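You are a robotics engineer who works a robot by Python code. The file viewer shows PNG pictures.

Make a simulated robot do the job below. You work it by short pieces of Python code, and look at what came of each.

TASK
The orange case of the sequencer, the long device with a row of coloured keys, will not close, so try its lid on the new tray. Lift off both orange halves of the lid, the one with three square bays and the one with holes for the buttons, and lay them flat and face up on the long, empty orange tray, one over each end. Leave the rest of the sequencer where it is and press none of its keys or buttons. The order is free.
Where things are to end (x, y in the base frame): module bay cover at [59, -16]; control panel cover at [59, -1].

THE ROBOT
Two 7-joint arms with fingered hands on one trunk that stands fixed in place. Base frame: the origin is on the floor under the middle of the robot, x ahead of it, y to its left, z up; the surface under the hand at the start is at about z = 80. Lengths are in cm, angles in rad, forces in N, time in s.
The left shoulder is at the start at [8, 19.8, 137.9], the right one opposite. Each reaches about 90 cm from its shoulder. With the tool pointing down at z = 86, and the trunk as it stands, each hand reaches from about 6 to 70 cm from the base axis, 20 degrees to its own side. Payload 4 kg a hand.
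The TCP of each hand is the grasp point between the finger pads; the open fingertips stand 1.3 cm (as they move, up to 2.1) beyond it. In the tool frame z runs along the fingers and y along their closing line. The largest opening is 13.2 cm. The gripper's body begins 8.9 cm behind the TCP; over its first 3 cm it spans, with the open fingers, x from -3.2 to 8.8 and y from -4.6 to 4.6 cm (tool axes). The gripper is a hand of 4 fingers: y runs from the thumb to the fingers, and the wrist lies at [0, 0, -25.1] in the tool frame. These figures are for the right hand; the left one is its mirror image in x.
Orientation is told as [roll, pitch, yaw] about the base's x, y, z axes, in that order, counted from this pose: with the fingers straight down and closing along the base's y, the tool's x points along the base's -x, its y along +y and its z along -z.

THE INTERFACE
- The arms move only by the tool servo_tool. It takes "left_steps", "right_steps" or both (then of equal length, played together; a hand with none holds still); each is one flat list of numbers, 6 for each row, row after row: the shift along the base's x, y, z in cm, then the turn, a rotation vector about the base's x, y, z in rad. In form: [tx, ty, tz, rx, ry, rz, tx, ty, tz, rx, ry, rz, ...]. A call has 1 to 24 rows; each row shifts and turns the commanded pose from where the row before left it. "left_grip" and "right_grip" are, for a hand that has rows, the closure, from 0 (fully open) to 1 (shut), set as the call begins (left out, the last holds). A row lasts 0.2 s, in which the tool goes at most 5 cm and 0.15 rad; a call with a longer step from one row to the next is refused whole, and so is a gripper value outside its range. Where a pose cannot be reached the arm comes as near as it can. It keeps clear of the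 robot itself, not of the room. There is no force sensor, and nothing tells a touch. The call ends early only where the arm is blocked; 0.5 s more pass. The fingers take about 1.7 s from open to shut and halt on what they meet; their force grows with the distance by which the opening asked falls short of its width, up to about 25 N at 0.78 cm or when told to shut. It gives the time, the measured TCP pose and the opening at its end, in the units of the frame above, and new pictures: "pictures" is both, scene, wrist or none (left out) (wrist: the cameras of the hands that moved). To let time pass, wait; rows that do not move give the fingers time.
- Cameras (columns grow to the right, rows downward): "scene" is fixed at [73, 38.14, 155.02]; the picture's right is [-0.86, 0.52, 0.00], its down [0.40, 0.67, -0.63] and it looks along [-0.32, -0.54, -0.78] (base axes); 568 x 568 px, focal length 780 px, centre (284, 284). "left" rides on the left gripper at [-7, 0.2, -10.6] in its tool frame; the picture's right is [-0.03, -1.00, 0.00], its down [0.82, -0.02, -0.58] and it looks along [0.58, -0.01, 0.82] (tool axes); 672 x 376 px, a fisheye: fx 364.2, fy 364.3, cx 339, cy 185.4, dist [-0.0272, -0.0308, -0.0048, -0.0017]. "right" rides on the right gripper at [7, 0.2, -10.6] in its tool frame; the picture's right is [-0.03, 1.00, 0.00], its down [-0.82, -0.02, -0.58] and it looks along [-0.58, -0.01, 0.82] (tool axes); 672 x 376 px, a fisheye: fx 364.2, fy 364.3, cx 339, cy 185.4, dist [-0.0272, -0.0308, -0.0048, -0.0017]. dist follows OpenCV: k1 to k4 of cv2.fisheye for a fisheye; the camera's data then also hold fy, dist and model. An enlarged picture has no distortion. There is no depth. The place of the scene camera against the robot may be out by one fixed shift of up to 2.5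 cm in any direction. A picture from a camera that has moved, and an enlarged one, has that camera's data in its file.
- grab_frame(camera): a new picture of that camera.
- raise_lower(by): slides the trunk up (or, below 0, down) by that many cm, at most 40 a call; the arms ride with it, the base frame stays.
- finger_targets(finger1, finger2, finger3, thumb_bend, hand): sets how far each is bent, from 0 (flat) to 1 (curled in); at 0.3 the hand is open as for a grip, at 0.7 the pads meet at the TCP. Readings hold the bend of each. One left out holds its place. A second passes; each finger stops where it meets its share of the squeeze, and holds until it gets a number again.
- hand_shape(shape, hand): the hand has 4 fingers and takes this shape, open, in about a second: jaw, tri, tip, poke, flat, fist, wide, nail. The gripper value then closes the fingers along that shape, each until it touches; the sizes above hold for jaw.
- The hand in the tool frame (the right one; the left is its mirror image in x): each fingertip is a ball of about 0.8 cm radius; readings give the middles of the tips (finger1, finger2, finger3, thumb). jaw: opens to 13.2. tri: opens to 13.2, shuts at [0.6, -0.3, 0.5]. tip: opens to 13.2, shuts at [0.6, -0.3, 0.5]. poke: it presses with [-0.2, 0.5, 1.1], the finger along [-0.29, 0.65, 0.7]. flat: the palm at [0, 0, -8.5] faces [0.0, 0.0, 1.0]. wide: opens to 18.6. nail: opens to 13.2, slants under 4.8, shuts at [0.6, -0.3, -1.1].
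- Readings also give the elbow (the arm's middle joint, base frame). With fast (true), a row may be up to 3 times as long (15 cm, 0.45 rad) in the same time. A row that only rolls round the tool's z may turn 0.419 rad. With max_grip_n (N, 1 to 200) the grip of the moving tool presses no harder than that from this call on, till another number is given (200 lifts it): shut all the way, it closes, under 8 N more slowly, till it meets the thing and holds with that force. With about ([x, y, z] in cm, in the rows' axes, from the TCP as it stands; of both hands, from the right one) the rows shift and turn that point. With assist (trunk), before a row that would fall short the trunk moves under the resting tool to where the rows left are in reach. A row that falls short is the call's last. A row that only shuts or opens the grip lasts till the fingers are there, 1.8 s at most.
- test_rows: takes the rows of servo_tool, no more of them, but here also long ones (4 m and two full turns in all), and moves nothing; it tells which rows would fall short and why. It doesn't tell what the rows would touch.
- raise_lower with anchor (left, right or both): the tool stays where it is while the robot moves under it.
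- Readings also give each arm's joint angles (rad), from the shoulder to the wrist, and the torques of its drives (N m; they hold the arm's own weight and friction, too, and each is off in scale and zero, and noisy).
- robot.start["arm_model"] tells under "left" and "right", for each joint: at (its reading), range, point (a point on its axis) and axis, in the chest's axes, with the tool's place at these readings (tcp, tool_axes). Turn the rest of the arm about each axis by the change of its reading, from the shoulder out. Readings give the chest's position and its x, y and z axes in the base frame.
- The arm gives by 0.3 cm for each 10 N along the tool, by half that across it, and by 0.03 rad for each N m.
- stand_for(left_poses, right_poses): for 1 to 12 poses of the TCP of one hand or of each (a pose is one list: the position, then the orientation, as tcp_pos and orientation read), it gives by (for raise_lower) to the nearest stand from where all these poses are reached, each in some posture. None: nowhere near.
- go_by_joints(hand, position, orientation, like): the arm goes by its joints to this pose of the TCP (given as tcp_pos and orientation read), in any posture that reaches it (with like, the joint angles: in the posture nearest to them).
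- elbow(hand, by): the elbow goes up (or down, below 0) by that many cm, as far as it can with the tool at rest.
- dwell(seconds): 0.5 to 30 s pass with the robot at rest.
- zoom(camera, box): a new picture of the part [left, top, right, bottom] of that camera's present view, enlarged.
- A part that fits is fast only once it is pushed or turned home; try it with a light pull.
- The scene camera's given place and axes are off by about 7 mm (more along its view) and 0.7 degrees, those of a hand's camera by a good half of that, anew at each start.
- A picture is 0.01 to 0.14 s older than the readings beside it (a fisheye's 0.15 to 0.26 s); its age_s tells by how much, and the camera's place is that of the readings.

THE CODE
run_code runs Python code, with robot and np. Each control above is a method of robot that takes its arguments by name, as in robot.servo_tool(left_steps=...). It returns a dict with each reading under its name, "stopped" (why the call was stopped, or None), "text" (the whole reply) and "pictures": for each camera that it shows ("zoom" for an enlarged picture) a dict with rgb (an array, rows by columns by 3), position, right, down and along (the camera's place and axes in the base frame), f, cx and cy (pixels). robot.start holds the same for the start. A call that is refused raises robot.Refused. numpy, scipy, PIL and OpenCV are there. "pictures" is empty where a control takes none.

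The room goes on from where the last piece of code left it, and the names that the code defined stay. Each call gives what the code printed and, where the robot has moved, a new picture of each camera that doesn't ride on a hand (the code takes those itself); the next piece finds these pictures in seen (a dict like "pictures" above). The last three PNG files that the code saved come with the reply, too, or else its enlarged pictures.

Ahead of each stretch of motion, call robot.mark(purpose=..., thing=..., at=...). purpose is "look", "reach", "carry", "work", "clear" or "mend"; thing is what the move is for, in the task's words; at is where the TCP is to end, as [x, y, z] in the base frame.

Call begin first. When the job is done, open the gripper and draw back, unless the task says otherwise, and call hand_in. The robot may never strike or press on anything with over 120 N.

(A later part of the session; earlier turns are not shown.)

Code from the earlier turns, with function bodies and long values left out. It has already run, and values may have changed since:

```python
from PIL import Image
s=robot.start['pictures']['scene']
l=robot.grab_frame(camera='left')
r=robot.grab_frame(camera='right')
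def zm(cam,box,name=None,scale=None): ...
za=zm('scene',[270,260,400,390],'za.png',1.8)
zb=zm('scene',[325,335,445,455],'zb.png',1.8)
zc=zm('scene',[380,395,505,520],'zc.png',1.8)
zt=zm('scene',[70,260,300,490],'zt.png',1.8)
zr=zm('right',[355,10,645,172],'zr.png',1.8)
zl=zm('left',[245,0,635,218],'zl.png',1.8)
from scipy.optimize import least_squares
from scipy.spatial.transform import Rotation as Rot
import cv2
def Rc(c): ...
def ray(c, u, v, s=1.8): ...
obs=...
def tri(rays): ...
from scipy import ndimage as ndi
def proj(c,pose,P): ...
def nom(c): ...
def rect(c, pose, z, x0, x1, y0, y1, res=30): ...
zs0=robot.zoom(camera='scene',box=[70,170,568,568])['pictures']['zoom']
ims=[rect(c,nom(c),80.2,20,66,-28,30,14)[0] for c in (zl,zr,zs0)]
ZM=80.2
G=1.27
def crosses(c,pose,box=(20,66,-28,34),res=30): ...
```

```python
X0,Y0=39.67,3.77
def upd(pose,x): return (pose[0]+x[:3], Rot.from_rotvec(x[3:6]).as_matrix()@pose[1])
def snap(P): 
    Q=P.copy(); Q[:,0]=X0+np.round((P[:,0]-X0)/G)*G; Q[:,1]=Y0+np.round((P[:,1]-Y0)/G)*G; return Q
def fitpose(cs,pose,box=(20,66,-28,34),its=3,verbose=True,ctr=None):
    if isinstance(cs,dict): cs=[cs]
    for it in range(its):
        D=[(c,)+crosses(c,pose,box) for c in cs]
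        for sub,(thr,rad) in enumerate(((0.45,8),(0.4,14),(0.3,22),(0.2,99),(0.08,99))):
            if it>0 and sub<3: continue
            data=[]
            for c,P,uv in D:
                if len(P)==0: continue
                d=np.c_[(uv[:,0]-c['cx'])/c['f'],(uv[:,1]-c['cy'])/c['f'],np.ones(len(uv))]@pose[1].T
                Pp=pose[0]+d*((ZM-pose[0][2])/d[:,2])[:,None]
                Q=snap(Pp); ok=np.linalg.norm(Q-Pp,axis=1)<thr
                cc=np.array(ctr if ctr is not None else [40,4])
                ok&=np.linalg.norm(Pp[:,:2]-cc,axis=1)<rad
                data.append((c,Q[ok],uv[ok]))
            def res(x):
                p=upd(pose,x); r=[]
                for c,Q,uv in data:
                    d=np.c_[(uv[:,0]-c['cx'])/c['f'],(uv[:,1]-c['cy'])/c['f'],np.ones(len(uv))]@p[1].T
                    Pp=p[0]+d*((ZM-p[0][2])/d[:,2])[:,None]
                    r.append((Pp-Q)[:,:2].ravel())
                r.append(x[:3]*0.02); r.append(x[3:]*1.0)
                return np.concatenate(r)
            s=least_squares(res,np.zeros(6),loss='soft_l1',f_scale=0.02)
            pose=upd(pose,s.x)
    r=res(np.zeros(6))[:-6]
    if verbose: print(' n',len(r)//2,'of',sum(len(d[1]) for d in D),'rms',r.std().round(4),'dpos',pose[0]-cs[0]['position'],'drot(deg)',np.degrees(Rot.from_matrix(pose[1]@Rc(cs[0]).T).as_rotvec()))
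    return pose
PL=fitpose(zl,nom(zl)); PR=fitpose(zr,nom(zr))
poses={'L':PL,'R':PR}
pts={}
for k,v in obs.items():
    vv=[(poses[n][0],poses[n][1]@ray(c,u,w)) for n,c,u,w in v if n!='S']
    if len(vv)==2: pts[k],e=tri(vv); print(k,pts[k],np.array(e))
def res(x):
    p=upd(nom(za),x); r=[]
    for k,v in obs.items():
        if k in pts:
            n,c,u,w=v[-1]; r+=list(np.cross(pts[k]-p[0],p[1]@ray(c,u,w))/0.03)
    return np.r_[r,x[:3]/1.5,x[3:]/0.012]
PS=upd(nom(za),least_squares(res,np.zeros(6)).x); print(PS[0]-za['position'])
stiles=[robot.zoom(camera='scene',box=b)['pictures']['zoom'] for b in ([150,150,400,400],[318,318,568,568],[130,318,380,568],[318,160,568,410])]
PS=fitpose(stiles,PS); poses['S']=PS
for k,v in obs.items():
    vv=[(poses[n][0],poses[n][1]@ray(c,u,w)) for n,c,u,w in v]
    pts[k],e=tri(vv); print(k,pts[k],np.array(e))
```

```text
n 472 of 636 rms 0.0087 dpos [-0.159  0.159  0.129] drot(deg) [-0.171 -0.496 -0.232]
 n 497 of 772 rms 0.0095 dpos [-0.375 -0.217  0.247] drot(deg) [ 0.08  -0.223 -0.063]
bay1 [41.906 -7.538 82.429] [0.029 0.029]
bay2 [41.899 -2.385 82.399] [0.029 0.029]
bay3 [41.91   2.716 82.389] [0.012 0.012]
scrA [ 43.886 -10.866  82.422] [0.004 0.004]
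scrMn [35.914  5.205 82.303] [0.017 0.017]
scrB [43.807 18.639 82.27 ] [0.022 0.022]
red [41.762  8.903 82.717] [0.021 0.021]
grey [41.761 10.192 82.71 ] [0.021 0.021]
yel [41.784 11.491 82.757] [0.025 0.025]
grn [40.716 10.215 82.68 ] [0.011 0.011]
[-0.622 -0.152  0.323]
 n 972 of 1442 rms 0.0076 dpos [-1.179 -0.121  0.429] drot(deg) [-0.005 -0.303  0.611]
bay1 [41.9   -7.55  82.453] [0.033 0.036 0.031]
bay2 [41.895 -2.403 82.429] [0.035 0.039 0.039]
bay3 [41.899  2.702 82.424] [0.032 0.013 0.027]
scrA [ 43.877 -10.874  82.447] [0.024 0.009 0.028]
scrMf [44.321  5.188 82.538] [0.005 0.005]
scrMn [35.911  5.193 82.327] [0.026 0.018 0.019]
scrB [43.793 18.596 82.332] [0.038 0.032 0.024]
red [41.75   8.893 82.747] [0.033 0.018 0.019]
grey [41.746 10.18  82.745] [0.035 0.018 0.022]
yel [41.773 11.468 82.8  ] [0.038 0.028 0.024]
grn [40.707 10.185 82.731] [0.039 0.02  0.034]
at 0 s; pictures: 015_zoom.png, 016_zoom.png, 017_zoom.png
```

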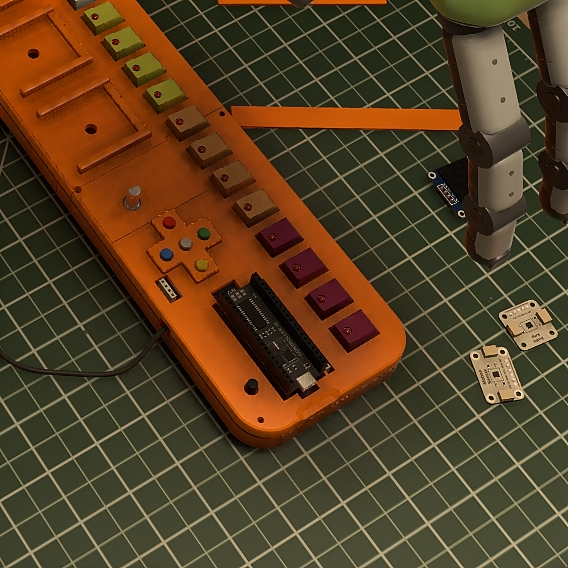

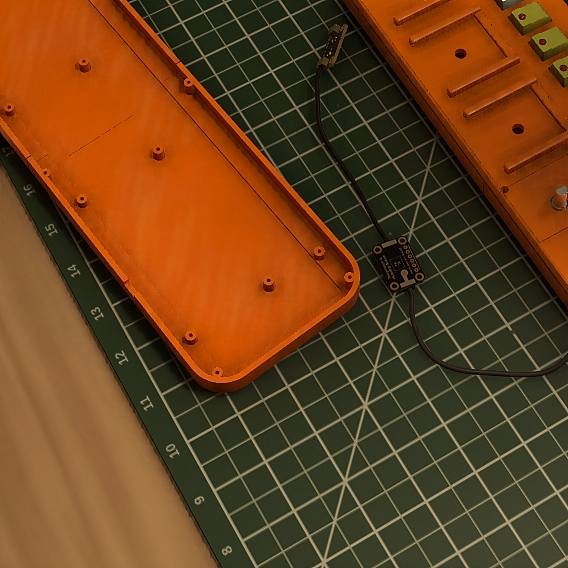

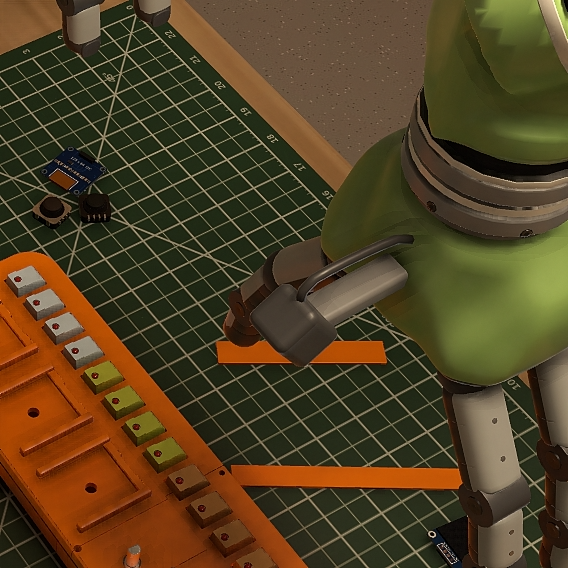

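```python
from PIL import ImageDraw
def fishproj(c,pose,P):
    q=(np.atleast_2d(P)-pose[0])@pose[1]
    r=np.hypot(q[:,0],q[:,1]); th=np.arctan2(r,q[:,2]); k=c['dist']
    td=th*(1+k[0]*th**2+k[1]*th**4+k[2]*th**6+k[3]*th**8)
    return np.c_[c['f']*td*q[:,0]/r+c['cx'],c['fy']*td*q[:,1]/r+c['cy']]
def gridimg(im,xs,ys,step=1):
    I=Image.fromarray(im); d=ImageDraw.Draw(I); res=1/(xs[0]-xs[1])
    for x in np.arange(np.ceil(xs[-1]),xs[0],step):
        r=(xs[0]-x)*res; d.line([(0,r),(12,r)],fill='cyan'); d.text((14,r-5),f'{x:g}',fill='cyan')
    for y in np.arange(np.ceil(ys[-1]),ys[0],step):
        k=(ys[0]-y)*res; d.line([(k,0),(k,12)],fill='cyan'); d.text((k-5,14),f'{y:g}',fill='cyan')
    return I
a=gridimg(*rect(zl,PL,82.35,34,46,-13,21,40))
b=gridimg(*rect(zr,PR,82.35,34,46,-13,21,40))
Image.fromarray(np.vstack([np.array(a),np.array(b)])).save('top.png')
zrt=zm('right',[245,165,520,280],'zrt.png',1.8)
zside=zm('scene',[325,370,420,465],'zside.png',1.8)
```

```text
zrt.png {'position': array([ 29.16, -13.96, 113.76]), 'right': array([ 0.028,  1.   , -0.001]), 'down': array([ 0.817, -0.022,  0.577]), 'along': array([ 0.577, -0.017, -0.817]), 'f': np.float64(803.0), 'cx': np.float64(218.0), 'cy': np.float64(242.0), 'age_s': np.float64(0.232), 'rgb': (672, 672, 3)}
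zside.png {'position': array([ 73.  ,  38.14, 155.02]), 'right': array([-0.855,  0.518,  0.   ]), 'down': array([ 0.404,  0.666, -0.627]), 'along': array([-0.325, -0.536, -0.779]), 'f': np.float64(4665.3), 'cx': np.float64(-245.1), 'cy': np.float64(-514.2), 'age_s': np.float64(0.044), 'rgb': (568, 568, 3)}
at 0 s; pictures: top.png, zrt.png, zside.png
```

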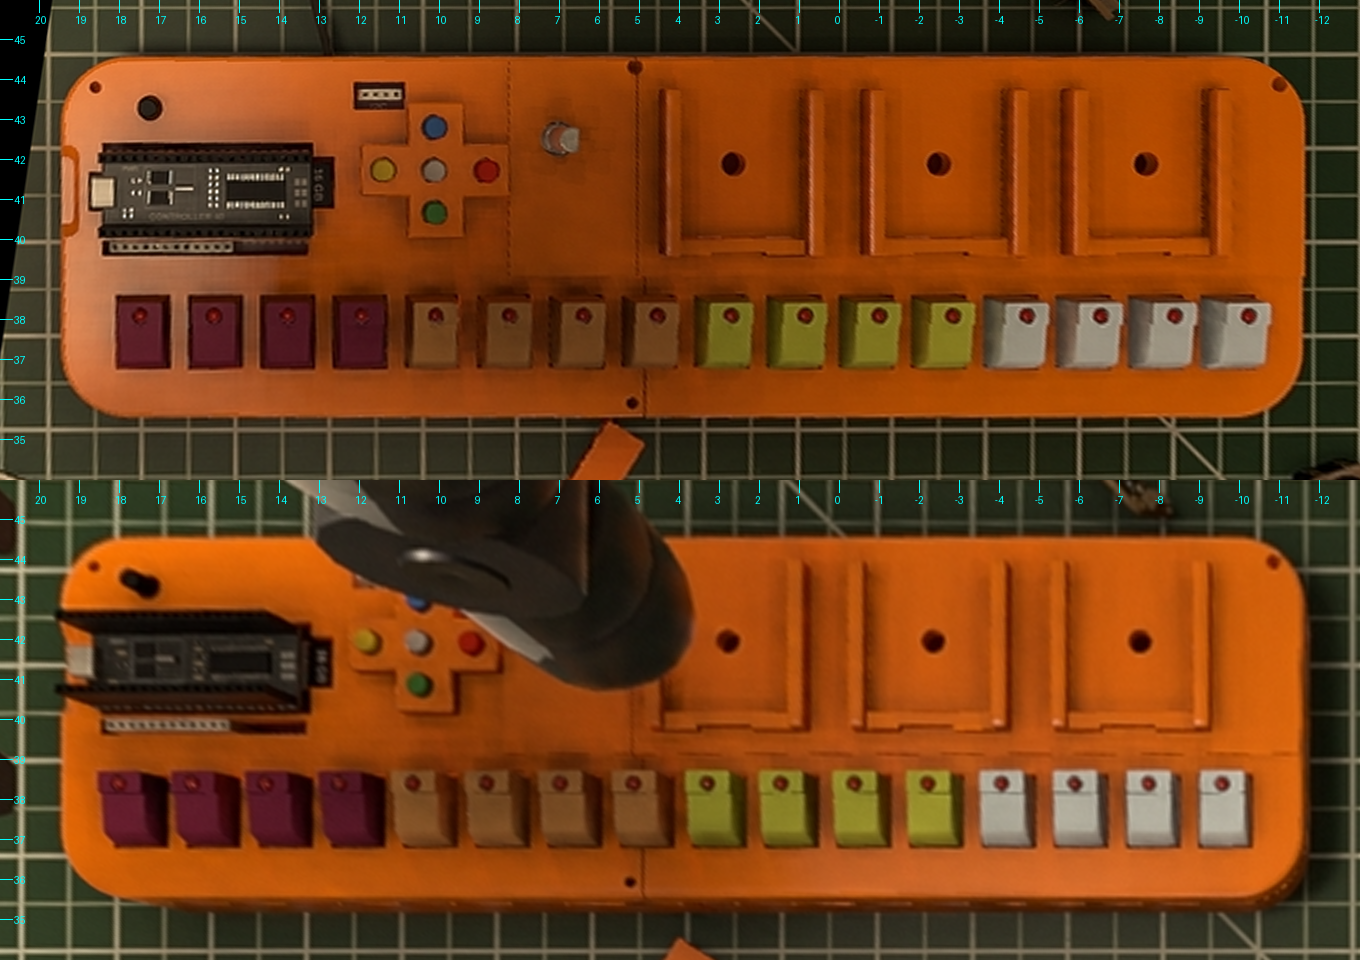

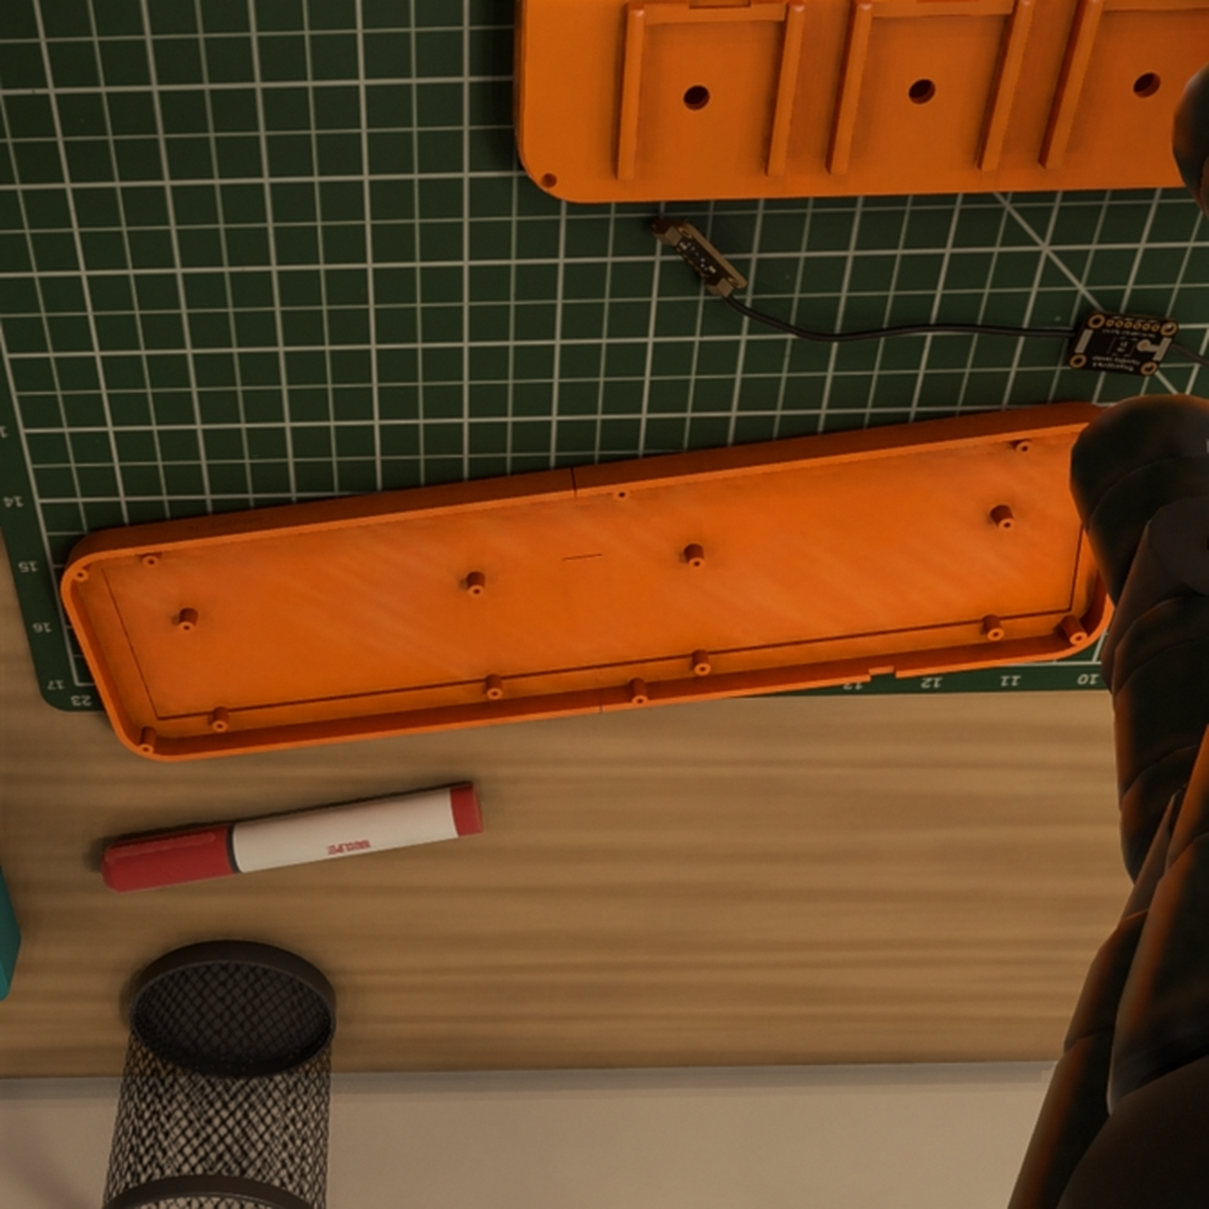

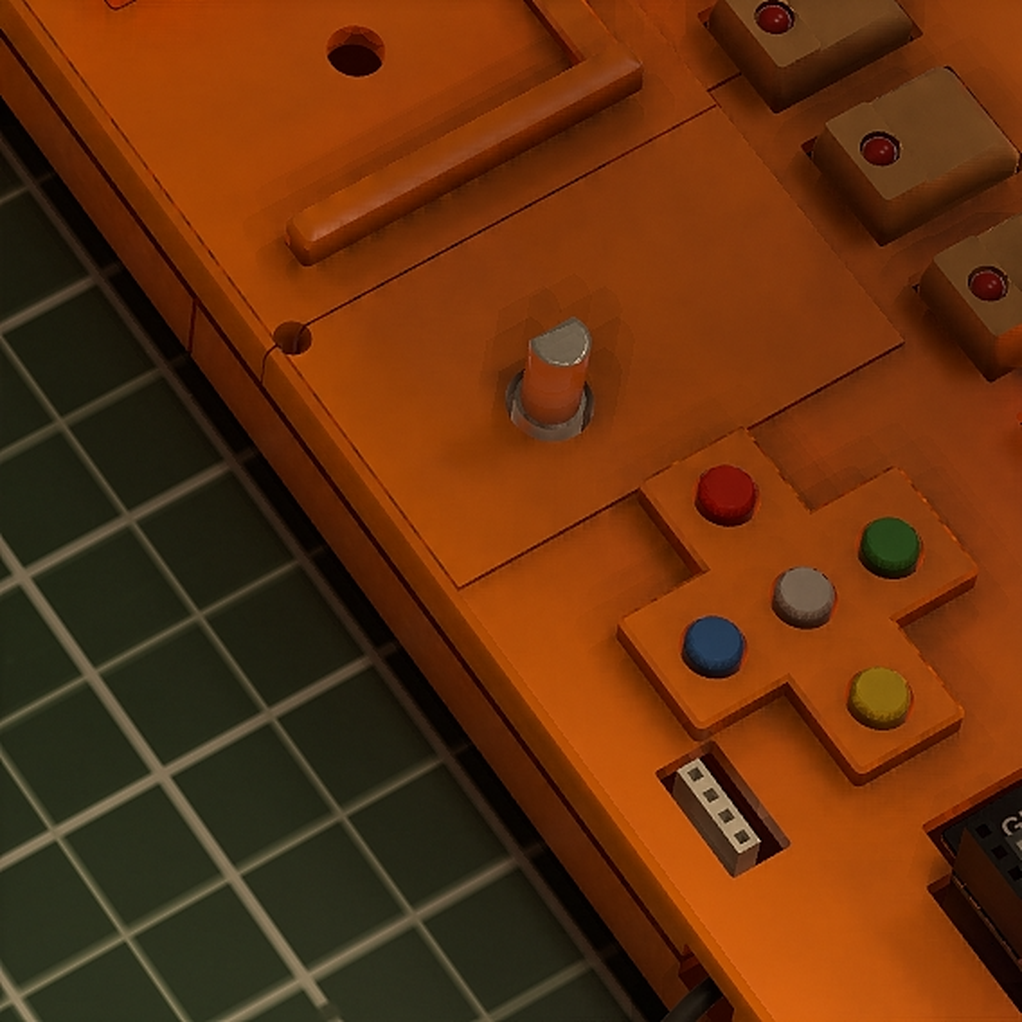

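```python
def rectp(c,pose,o,eu,ev,nu,nv,res):
    # picture col along eu, row along ev from origin o
    U,V=np.meshgrid((np.arange(int(nu*res))+.5)/res,(np.arange(int(nv*res))+.5)/res)
    P=np.array(o)+U.ravel()[:,None]*np.array(eu)+V.ravel()[:,None]*np.array(ev)
    uv=proj(c,pose,P)-0.5
    return cv2.remap(c['rgb'],uv[:,0].reshape(U.shape).astype(np.float32),uv[:,1].reshape(U.shape).astype(np.float32),cv2.INTER_CUBIC)
def sideimg(c,pose,x,y0,y1,z1=84,z0=79.5,res=80,gain=1.5):
    im=rectp(c,pose,[x,y0,z1],[0,1,0],[0,0,-1],y1-y0,z1-z0,res)
    I=Image.fromarray(np.clip(im*gain,0,255).astype(np.uint8)); d=ImageDraw.Draw(I)
    for z in np.arange(z0,z1,0.5):
        r=(z1-z)*res; d.line([(0,r),(20,r)],fill='cyan'); d.text((22,r-5),f'{z:g}',fill='cyan')
        d.line([(I.width-20,r),(I.width,r)],fill='cyan')
    for y in np.arange(np.ceil(y0),y1):
        k=(y-y0)*res; d.line([(k,0),(k,10)],fill='cyan'); d.text((k-4,12),f'{y:g}',fill='cyan')
    return np.array(I)
A=sideimg(za,PS,44.57,-12,3); B=sideimg(zside,PS,44.57,0,15); C=sideimg(zc,PS,44.57,7,22)
Image.fromarray(np.vstack([A,B,C])).save('side.png')
# tray features
tob={
 'p1':[(zt,PS,248,163),(zrt,PR,186,624)],
 'p2':[(zt,PS,430,379),(zrt,PR,476,589)],
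 'p3':[(zt,PS,575,551),(zrt,PR,696,561)],
 'p4':[(zt,PS,792,807),(zrt,PR,1006,523)],
 'cNear-':[(zt,PS,291,48),(zrt,PR,81,576)],
 'cFar-':[(zt,PS,50,182),(zrt,PR,146,747)],
 'mNear':[(zt,PS,635,419),(zrt,PR,622,495)],
 'mFar':[(zt,PS,356,595),(zrt,PR,639,699)],
 'cFar+':[(zt,PS,691,986),(zrt,PR,1078,636)],
}
tp={}
for k,v in tob.items():
    tp[k],e=tri([(p[0],p[1]@ray(c,u,w)) for c,p,u,w in v]); print(k,tp[k],np.array(e))
```

```text
p1 [ 59.196 -21.429  81.062] [0.037 0.037]
p2 [ 57.983 -12.481  81.092] [0.019 0.019]
p3 [57.082 -5.936 81.085] [0.027 0.027]
p4 [55.854  2.983 81.114] [0.012 0.012]
cNear- [ 56.664 -24.166  81.593] [0.003 0.003]
cFar- [ 64.115 -23.215  81.526] [0.014 0.014]
mNear [54.118 -8.374 81.582] [0.007 0.007]
mFar [62.368 -7.313 81.535] [0.011 0.011]
cFar+ [60.072  5.934 81.516] [0.027 0.027]
at 0 s; pictures: side.png
```

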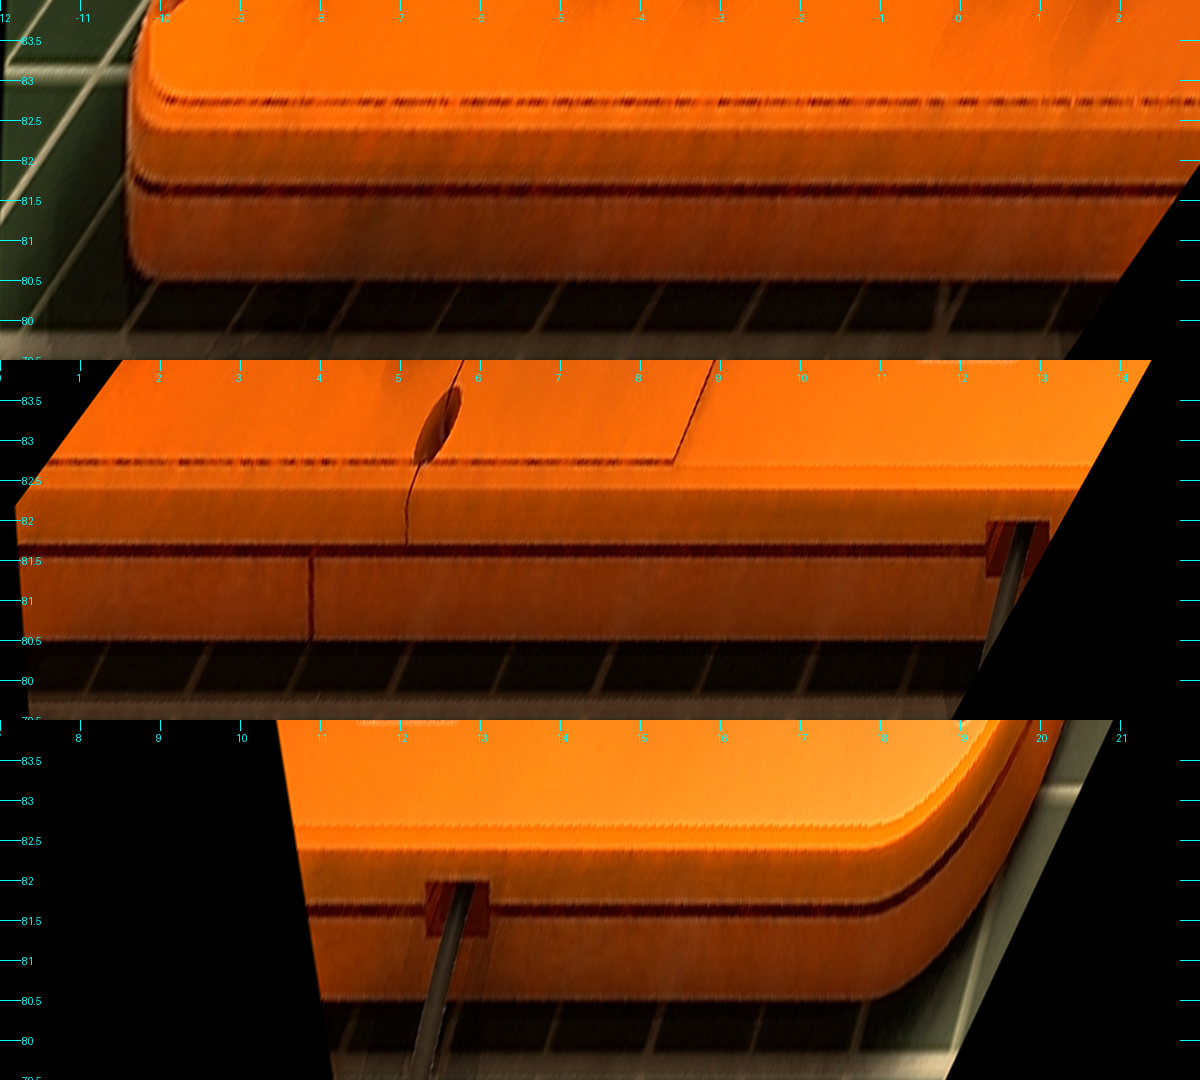

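```python
def zpin(cam,pose,P,half,name=None,scale=1.8,base=None):
    # zoom around a 3D point
    if cam=='scene':
        u,v=proj(s,pose,P)[0]; W,H=568,568
    else:
        u,v=fishproj(base,pose,P)[0]; W,H=672,376
    u=min(max(u,half),W-half); v=min(max(v,half),H-half)
    z=robot.zoom(camera=cam,box=[int(u-half),int(v-half),int(u+half),int(v+half)])['pictures']['zoom']
    if name:
        im=Image.fromarray(z['rgb']); im.resize((int(im.width*scale),int(im.height*scale)),Image.LANCZOS).save(name)
    return z
s=robot.start['pictures']['scene']
fl=l['pictures']['left']; fr=r['pictures']['right']
b1=zpin('scene',PS,[46.5,-6,81],47)
b2=zpin('right',PR,[46.5,-6,81],35,base=fr)
I=np.hstack([cv2.resize(b1['rgb'],(852,852),interpolation=cv2.INTER_CUBIC),cv2.resize(b2['rgb'],(852,852),interpolation=cv2.INTER_CUBIC)])
Image.fromarray(np.clip(I*1.6,0,255).astype(np.uint8)).save('board.png')
a=gridimg(*rect(zt,PS,81.55,51,67,-26,9,36))
b=gridimg(*rect(zrt,PR,81.55,51,67,-26,9,36))
Image.fromarray(np.vstack([np.array(a),np.array(b)])).save('top.png')
```

```text
at 0 s; pictures: board.png, top.png
```

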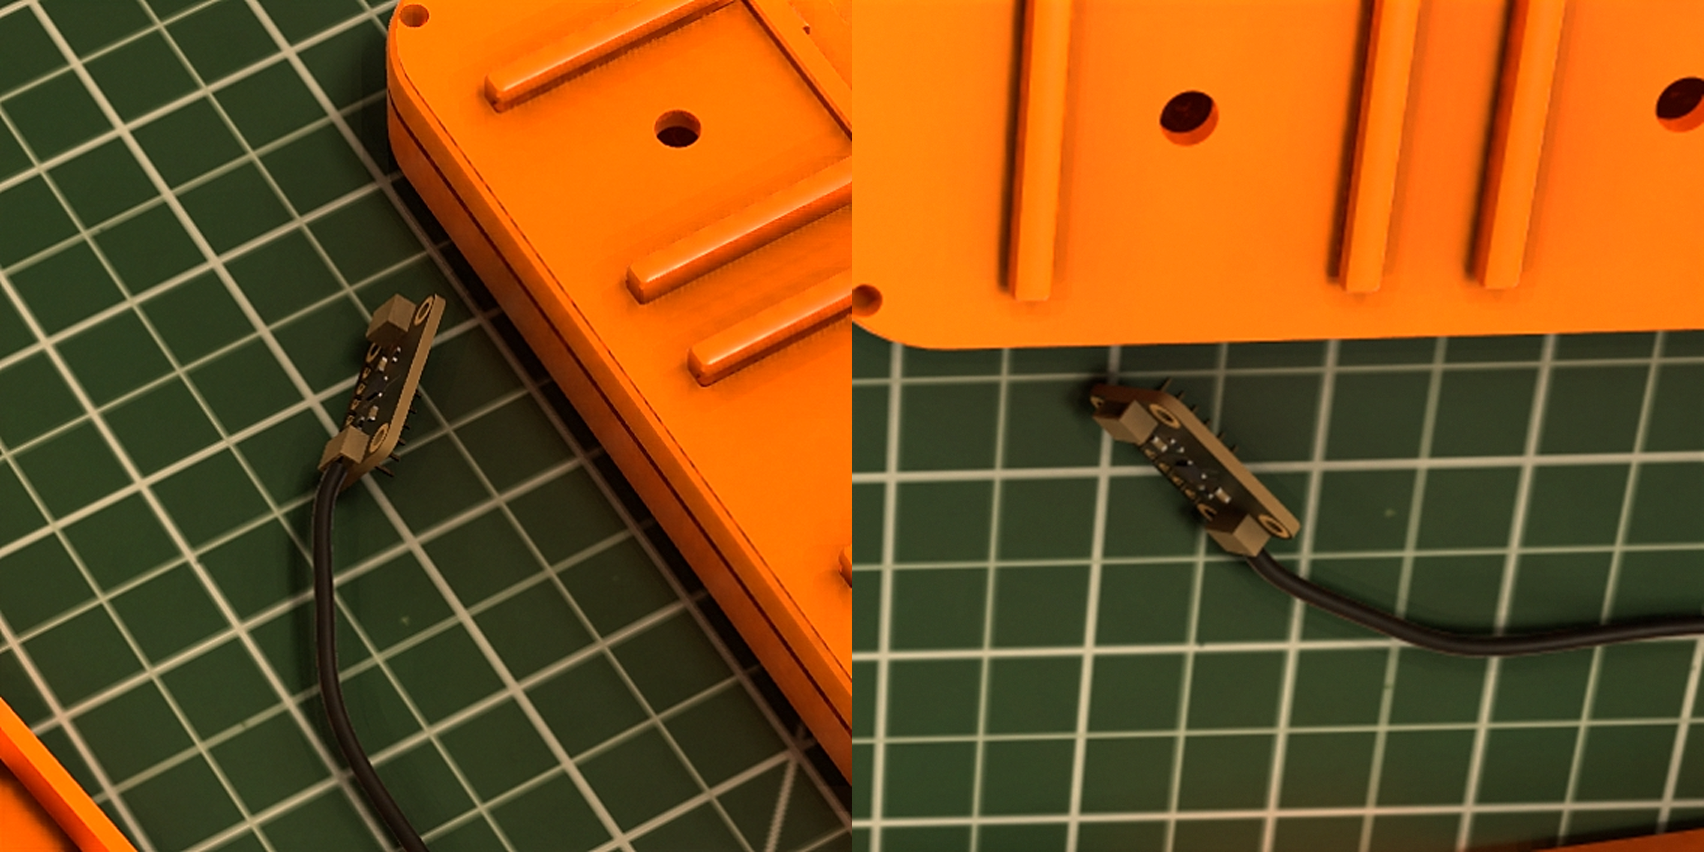

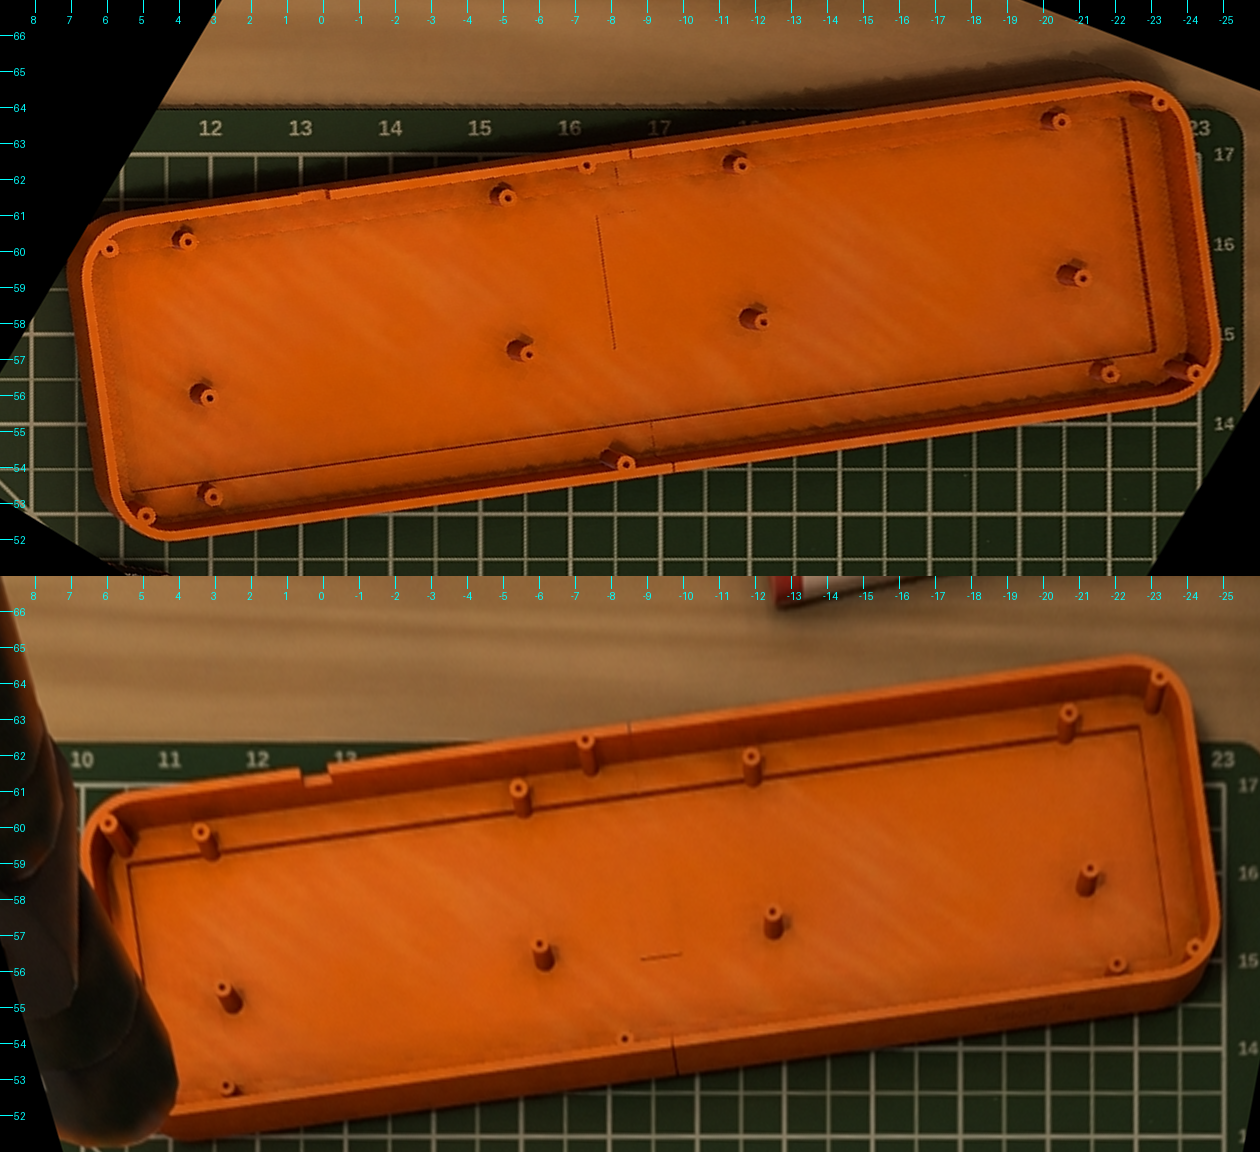

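```python
for a_,b_ in (((424,311),(311,415)),((379,439),(421,525)),((392,455),(446,528)),((440,297),(318,394))):
    print(tri([(PS[0],PS[1]@ray(b1,*a_,s=1.5)),(PR[0],PR[1]@ray(b2,*b_,s=852/672))]))
def edge(c,pose,z,o,t,n,ts,w=0.35,sign=-1,res=100):
    # along t at ts, find orange->other edge along n near o ; returns offsets
    out=[]
    for tt in ts:
        im=rectp(c,pose,np.r_[np.array(o)+(tt-0.3)*np.array(t)-w*np.array(n),z],np.r_[n,0],np.r_[t,0],2*w,0.6,res).astype(float)
        g=ndi.gaussian_filter1d(im[...,0].mean(0),2,order=1)*sign
        k=np.argmax(g[4:-4])+4; out.append((k+.5)/res-w)
    return np.array(out)
ts=np.arange(-13,13.1,2)
print('seq far  R',edge(zr,PR,82.35,[44.57,3.88],[0,1],[1,0],ts))
print('seq far  L',edge(zl,PL,82.35,[44.57,3.88],[0,1],[1,0],ts))
print('seq near L',edge(zl,PL,82.35,[35.57,3.88],[0,1],[-1,0],ts))
print('seq near S',edge(stiles[1],PS,82.35,[35.57,3.88],[0,1],[-1,0],ts))
th=np.radians(7.8); tT=np.array([-np.sin(th),np.cos(th)]); nT=np.array([np.cos(th),np.sin(th)]); oT=np.array([58.37,-9.16])
print('tray near S',edge(zt,PS,81.55,oT-4.5*nT,tT,-nT,ts,w=0.2))
print('tray far  S',edge(zt,PS,81.55,oT+4.5*nT,tT,nT,ts,w=0.2))
print('tray near R',edge(zrt,PR,81.55,oT-4.5*nT,tT,-nT,ts,w=0.2))
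t2=np.arange(-2.5,2.6,1)
print('tray -end S',edge(zt,PS,81.55,oT-15.55*tT,nT,-tT,t2,w=0.2))
print('tray -end R',edge(zrt,PR,81.55,oT-15.55*tT,nT,-tT,t2,w=0.2))
print('tray +end S',edge(zt,PS,81.55,oT+15.55*tT,nT,tT,t2,w=0.2))
print('seq -end L',edge(zl,PL,82.35,[40.07,3.88-15.55],[1,0],[0,-1],t2))
print('seq -end S',edge(za,PS,82.35,[40.07,3.88-15.55],[1,0],[0,-1],t2))
print('seq +end L',edge(zl,PL,82.35,[40.07,3.88+15.55],[1,0],[0,1],t2))
print('seq +end R',edge(zr,PR,82.35,[40.07,3.88+15.55],[1,0],[0,1],t2))
h=np.pi/2
print(robot.test_rows(right_steps=[4.2,11,-13,0,0,h, 0,0,-7,0,0,0, 0,0,6,0,0,0, 19.3,-13,0,0,0,th, 0,0,-6,0,0,0])['text'])
print(robot.test_rows(left_steps=[3.9,-1,-7,0,0,h, 0,0,-7,0,0,0, 0,0,6,0,0,0, 17.2,-13.2,0,0,0,th, 0,0,-6,0,0,0])['text'])
```

```text
(array([45.836, -7.316, 81.561]), [np.float64(0.004817522398899949), np.float64(0.004817522398897404)])
(array([47.317, -5.909, 81.551]), [np.float64(0.0004907164843393103), np.float64(0.0004907164843356573)])
(array([47.325, -5.609, 81.592]), [np.float64(0.02214338327715439), np.float64(0.022143383277144397)])
(array([45.556, -7.308, 81.653]), [np.float64(0.037326765033218905), np.float64(0.037326765033235176)])
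seq far  R [-0.005 -0.015  0.015  0.005 -0.005 -0.005  0.015 -0.125 -0.145 -0.055 -0.305 -0.255 -0.005  0.015]
seq far  L [0.015 0.025 0.015 0.015 0.015 0.025 0.005 0.005 0.015 0.015 0.015 0.005 0.005 0.005]
seq near L [ 0.005 -0.005  0.005  0.005 -0.005  0.005  0.005  0.005  0.015  0.015  0.005  0.005 -0.015  0.005]
seq near S [-0.305 -0.305 -0.305 -0.305 -0.005 -0.005 -0.005 -0.005 -0.005 -0.005 -0.005 -0.005 -0.005 -0.005]
tray near S [0.035 0.035 0.035 0.035 0.035 0.035 0.025 0.035 0.035 0.035 0.035 0.045 0.035 0.035]
tray far  S [0.035 0.035 0.035 0.035 0.035 0.035 0.035 0.035 0.035 0.035 0.035 0.085 0.035 0.035]
tray near R [-0.015 -0.015 -0.015 -0.015 -0.015 -0.015 -0.015 -0.015 -0.015 -0.015 -0.015 -0.015 -0.015 -0.015]
tray -end S [-0.035 -0.045 -0.045 -0.045 -0.005 -0.045]
tray -end R [-0.065 -0.055 -0.055 -0.055 -0.055 -0.065]
tray +end S [0.085 0.085 0.085 0.085 0.085 0.085]
seq -end L [-0.105 -0.095 -0.045 -0.045 -0.045 -0.045]
seq -end S [-0.095 -0.095 -0.085 -0.085 -0.085 -0.085]
seq +end L [0.045 0.045 0.045 0.035 0.035 0.045]
seq +end R [ 0.045  0.045  0.045 -0.065 -0.085  0.045]
every row is in reach
right fingertips at the last pose, as now bent (base frame): [[52.5, -19.0, 82.7], [52.0, -15.4, 82.7], [66.7, -13.4, 82.7], [67.1, -17.0, 82.7]]
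every row is in reach
left fingertips at the last pose, as now bent (base frame): [[49.8, 0.3, 82.8], [50.3, -3.3, 82.8], [64.9, -1.3, 82.8], [64.4, 2.3, 82.8]]
at 0 s; pictures: scene
```

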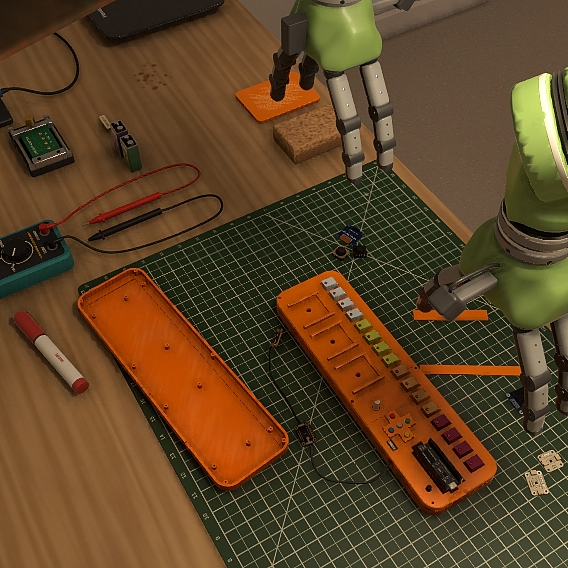

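```python
oS=np.array([40.075,3.94]); oT=np.array([58.36,-9.095])
def ease(n):
    t=np.arange(n+1)/n; return 0.5*(t*t*(3-2*t))+0.5*t
def line(d,rv,n):
    e=np.diff(ease(n)); return np.c_[np.outer(e,d),np.outer(e,rv)]
def show(R_,h):
    print({k.replace(h+'_',''):R_[k] for k in R_ if k.startswith(h) and 'torq' not in k}, R_['stopped'], R_['t'])
def Rtool(o): return Rot.from_euler('xyz',o).as_matrix()@np.diag([-1,1,-1.])
st=robot.start
tgt=np.array([40.15,-3.0,87.5])
robot.mark(purpose='reach',thing='module bay cover',at=[40.15,-3.0,83.2])
rows=line(tgt-np.array(st['right_tcp_pos']),[0,0,h-0.001],14)
print(abs(rows).max(0))
R1=robot.servo_tool(right_steps=rows.ravel().tolist(),right_grip=0.2,pictures='wrist')
show(R1,'right')
f1=robot.grab_frame(camera='right')['pictures']['right']
Image.fromarray(f1['rgb']).resize((1344,752),Image.LANCZOS).save('r.png')
```

```text
[0.364 1.002 1.394 0.    0.    0.14 ]
{'tcp_pos': [40.21, -3.02, 87.48], 'orientation': [0.002, -0.003, 1.57], 'width': 10.38, 'shape': 'jaw', 'bend': [0.38, 0.38, 0.38, 0.39], 'fingertips': [[1.78, 6.01, 0.46], [-1.83, 6.05, 0.52], [-1.76, -6.0, 0.49], [1.78, -6.08, 0.44]], 'joint angles': [-0.48, -0.45, 1.084, 1.091, 2.407, 2.136, -0.257], 'elbow': [12.84, -17.44, 111.61], "right joints allow a turn about the tool's z of": [3.491, -2.793]} None 3.9
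at 4 s; pictures: scene, r.png
```

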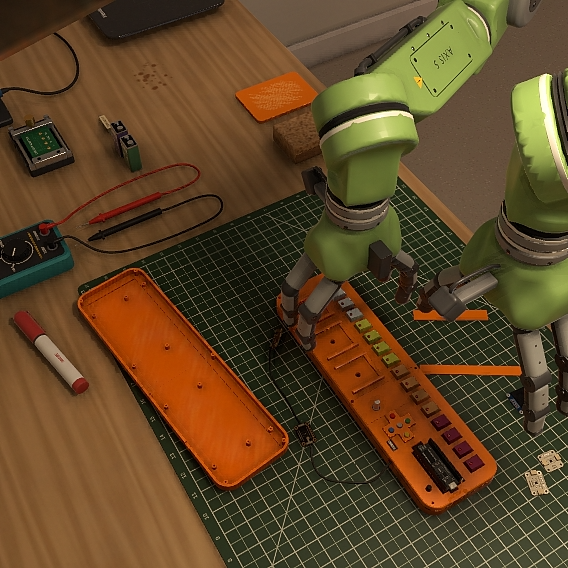

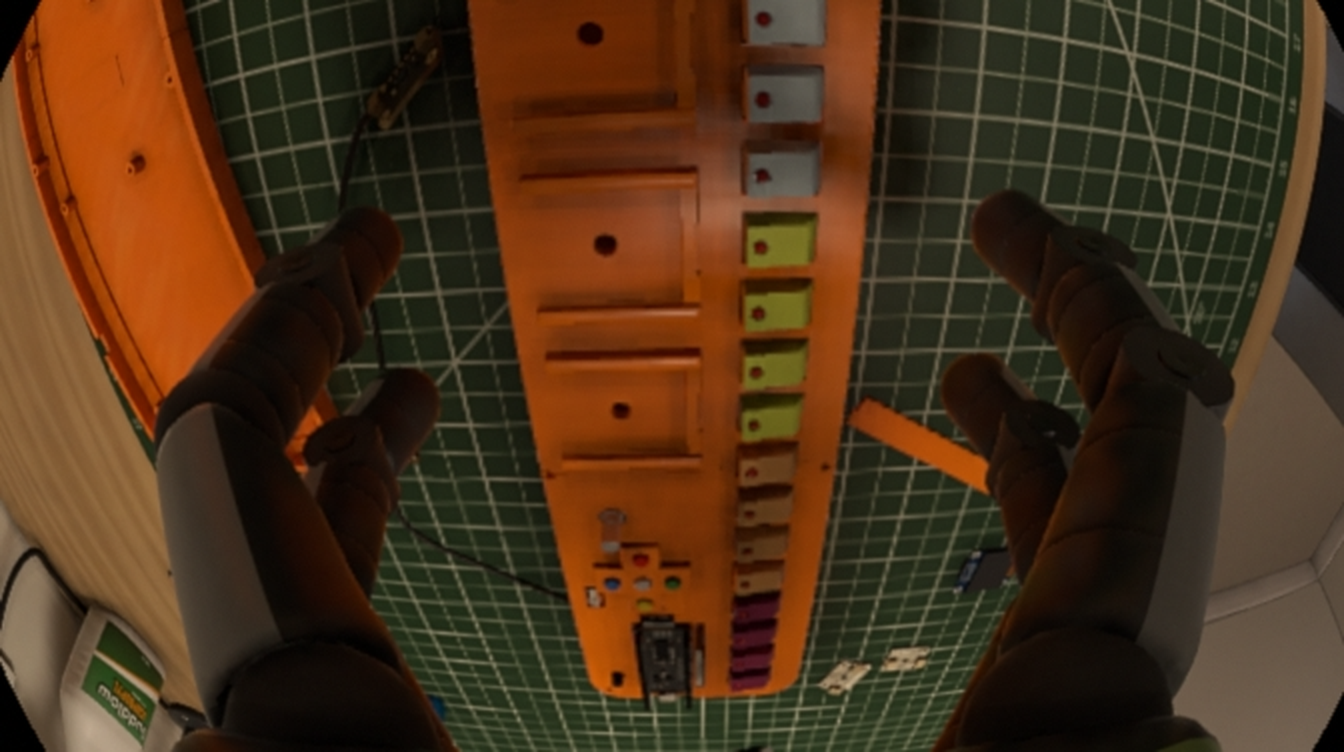

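```python
def carry(cnew,cold,Pold):
    # apply the old mount correction to a new nominal camera pose
    Ro=Rc(cold); Rn=Rc(cnew)
    return (np.array(cnew['position'])+Rn@Ro.T@(Pold[0]-cold['position'])*0+ (Pold[0]-cold['position'])*[0,0,1], Rn@Ro.T@Pold[1])
zr1=robot.zoom(camera='right',box=[150,0,526,300])['pictures']['zoom']
PR1=fitpose(zr1,carry(zr1,zr,PR),ctr=[40,-3])
def chk(c,pose,names):
    return {k:np.round(proj(c,pose,pts[k])[0]*1.5) for k in names}
print(chk(zr1,PR1,['bay1','bay2','bay3','scrMn']))
def tipsB(R_,h_): return np.array(R_[h_+'_tcp_pos'])+np.array(R_[h_+'_fingertips'])@Rtool(R_[h_+'_orientation']).T
def overlay(c,pose,Ps,rad=0.8,s=1.5,gain=1.6):
    I=Image.fromarray(np.clip(cv2.resize(c['rgb'],None,fx=s,fy=s,interpolation=cv2.INTER_CUBIC)*gain,0,255).astype(np.uint8)); d=ImageDraw.Draw(I)
    for P in Ps:
        v=P-pose[0]; v/=np.linalg.norm(v); a=np.cross(v,[0.3,0.1,1]); a/=np.linalg.norm(a); b=np.cross(v,a)
        t=np.linspace(0,2*np.pi,48); uv=proj(c,pose,P+rad*(np.outer(np.cos(t),a)+np.outer(np.sin(t),b)))*s
        for u,w in uv: d.ellipse([u-1,w-1,u+1,w+1],fill='cyan')
    return I
T1=tipsB(R1,'right'); print(T1)
overlay(zr1,PR1,T1).save('o1.png')
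zs1=zpin('scene',PS,[40,-3,87],75)
overlay(zs1,PS,T1,s=2).save('o2.png')
zl1=zpin('left',PL,[40,-3,87],100,base=fl)
overlay(zl1,PL,T1).save('o3.png')
```

```text
n 259 of 434 rms 0.0096 dpos [-0.053  0.051  0.362] drot(deg) [ 0.188  0.015 -0.05 ]
{'bay1': array([407., 224.]), 'bay2': array([431., 476.]), 'bay3': array([448., 653.]), 'scrMn': array([667., 714.])}
[[34.198 -4.794 87.027]
 [34.16  -1.184 86.978]
 [46.21  -1.263 86.983]
 [46.288 -4.803 87.023]]
at 4 s; pictures: o1.png, o2.png, o3.png
```

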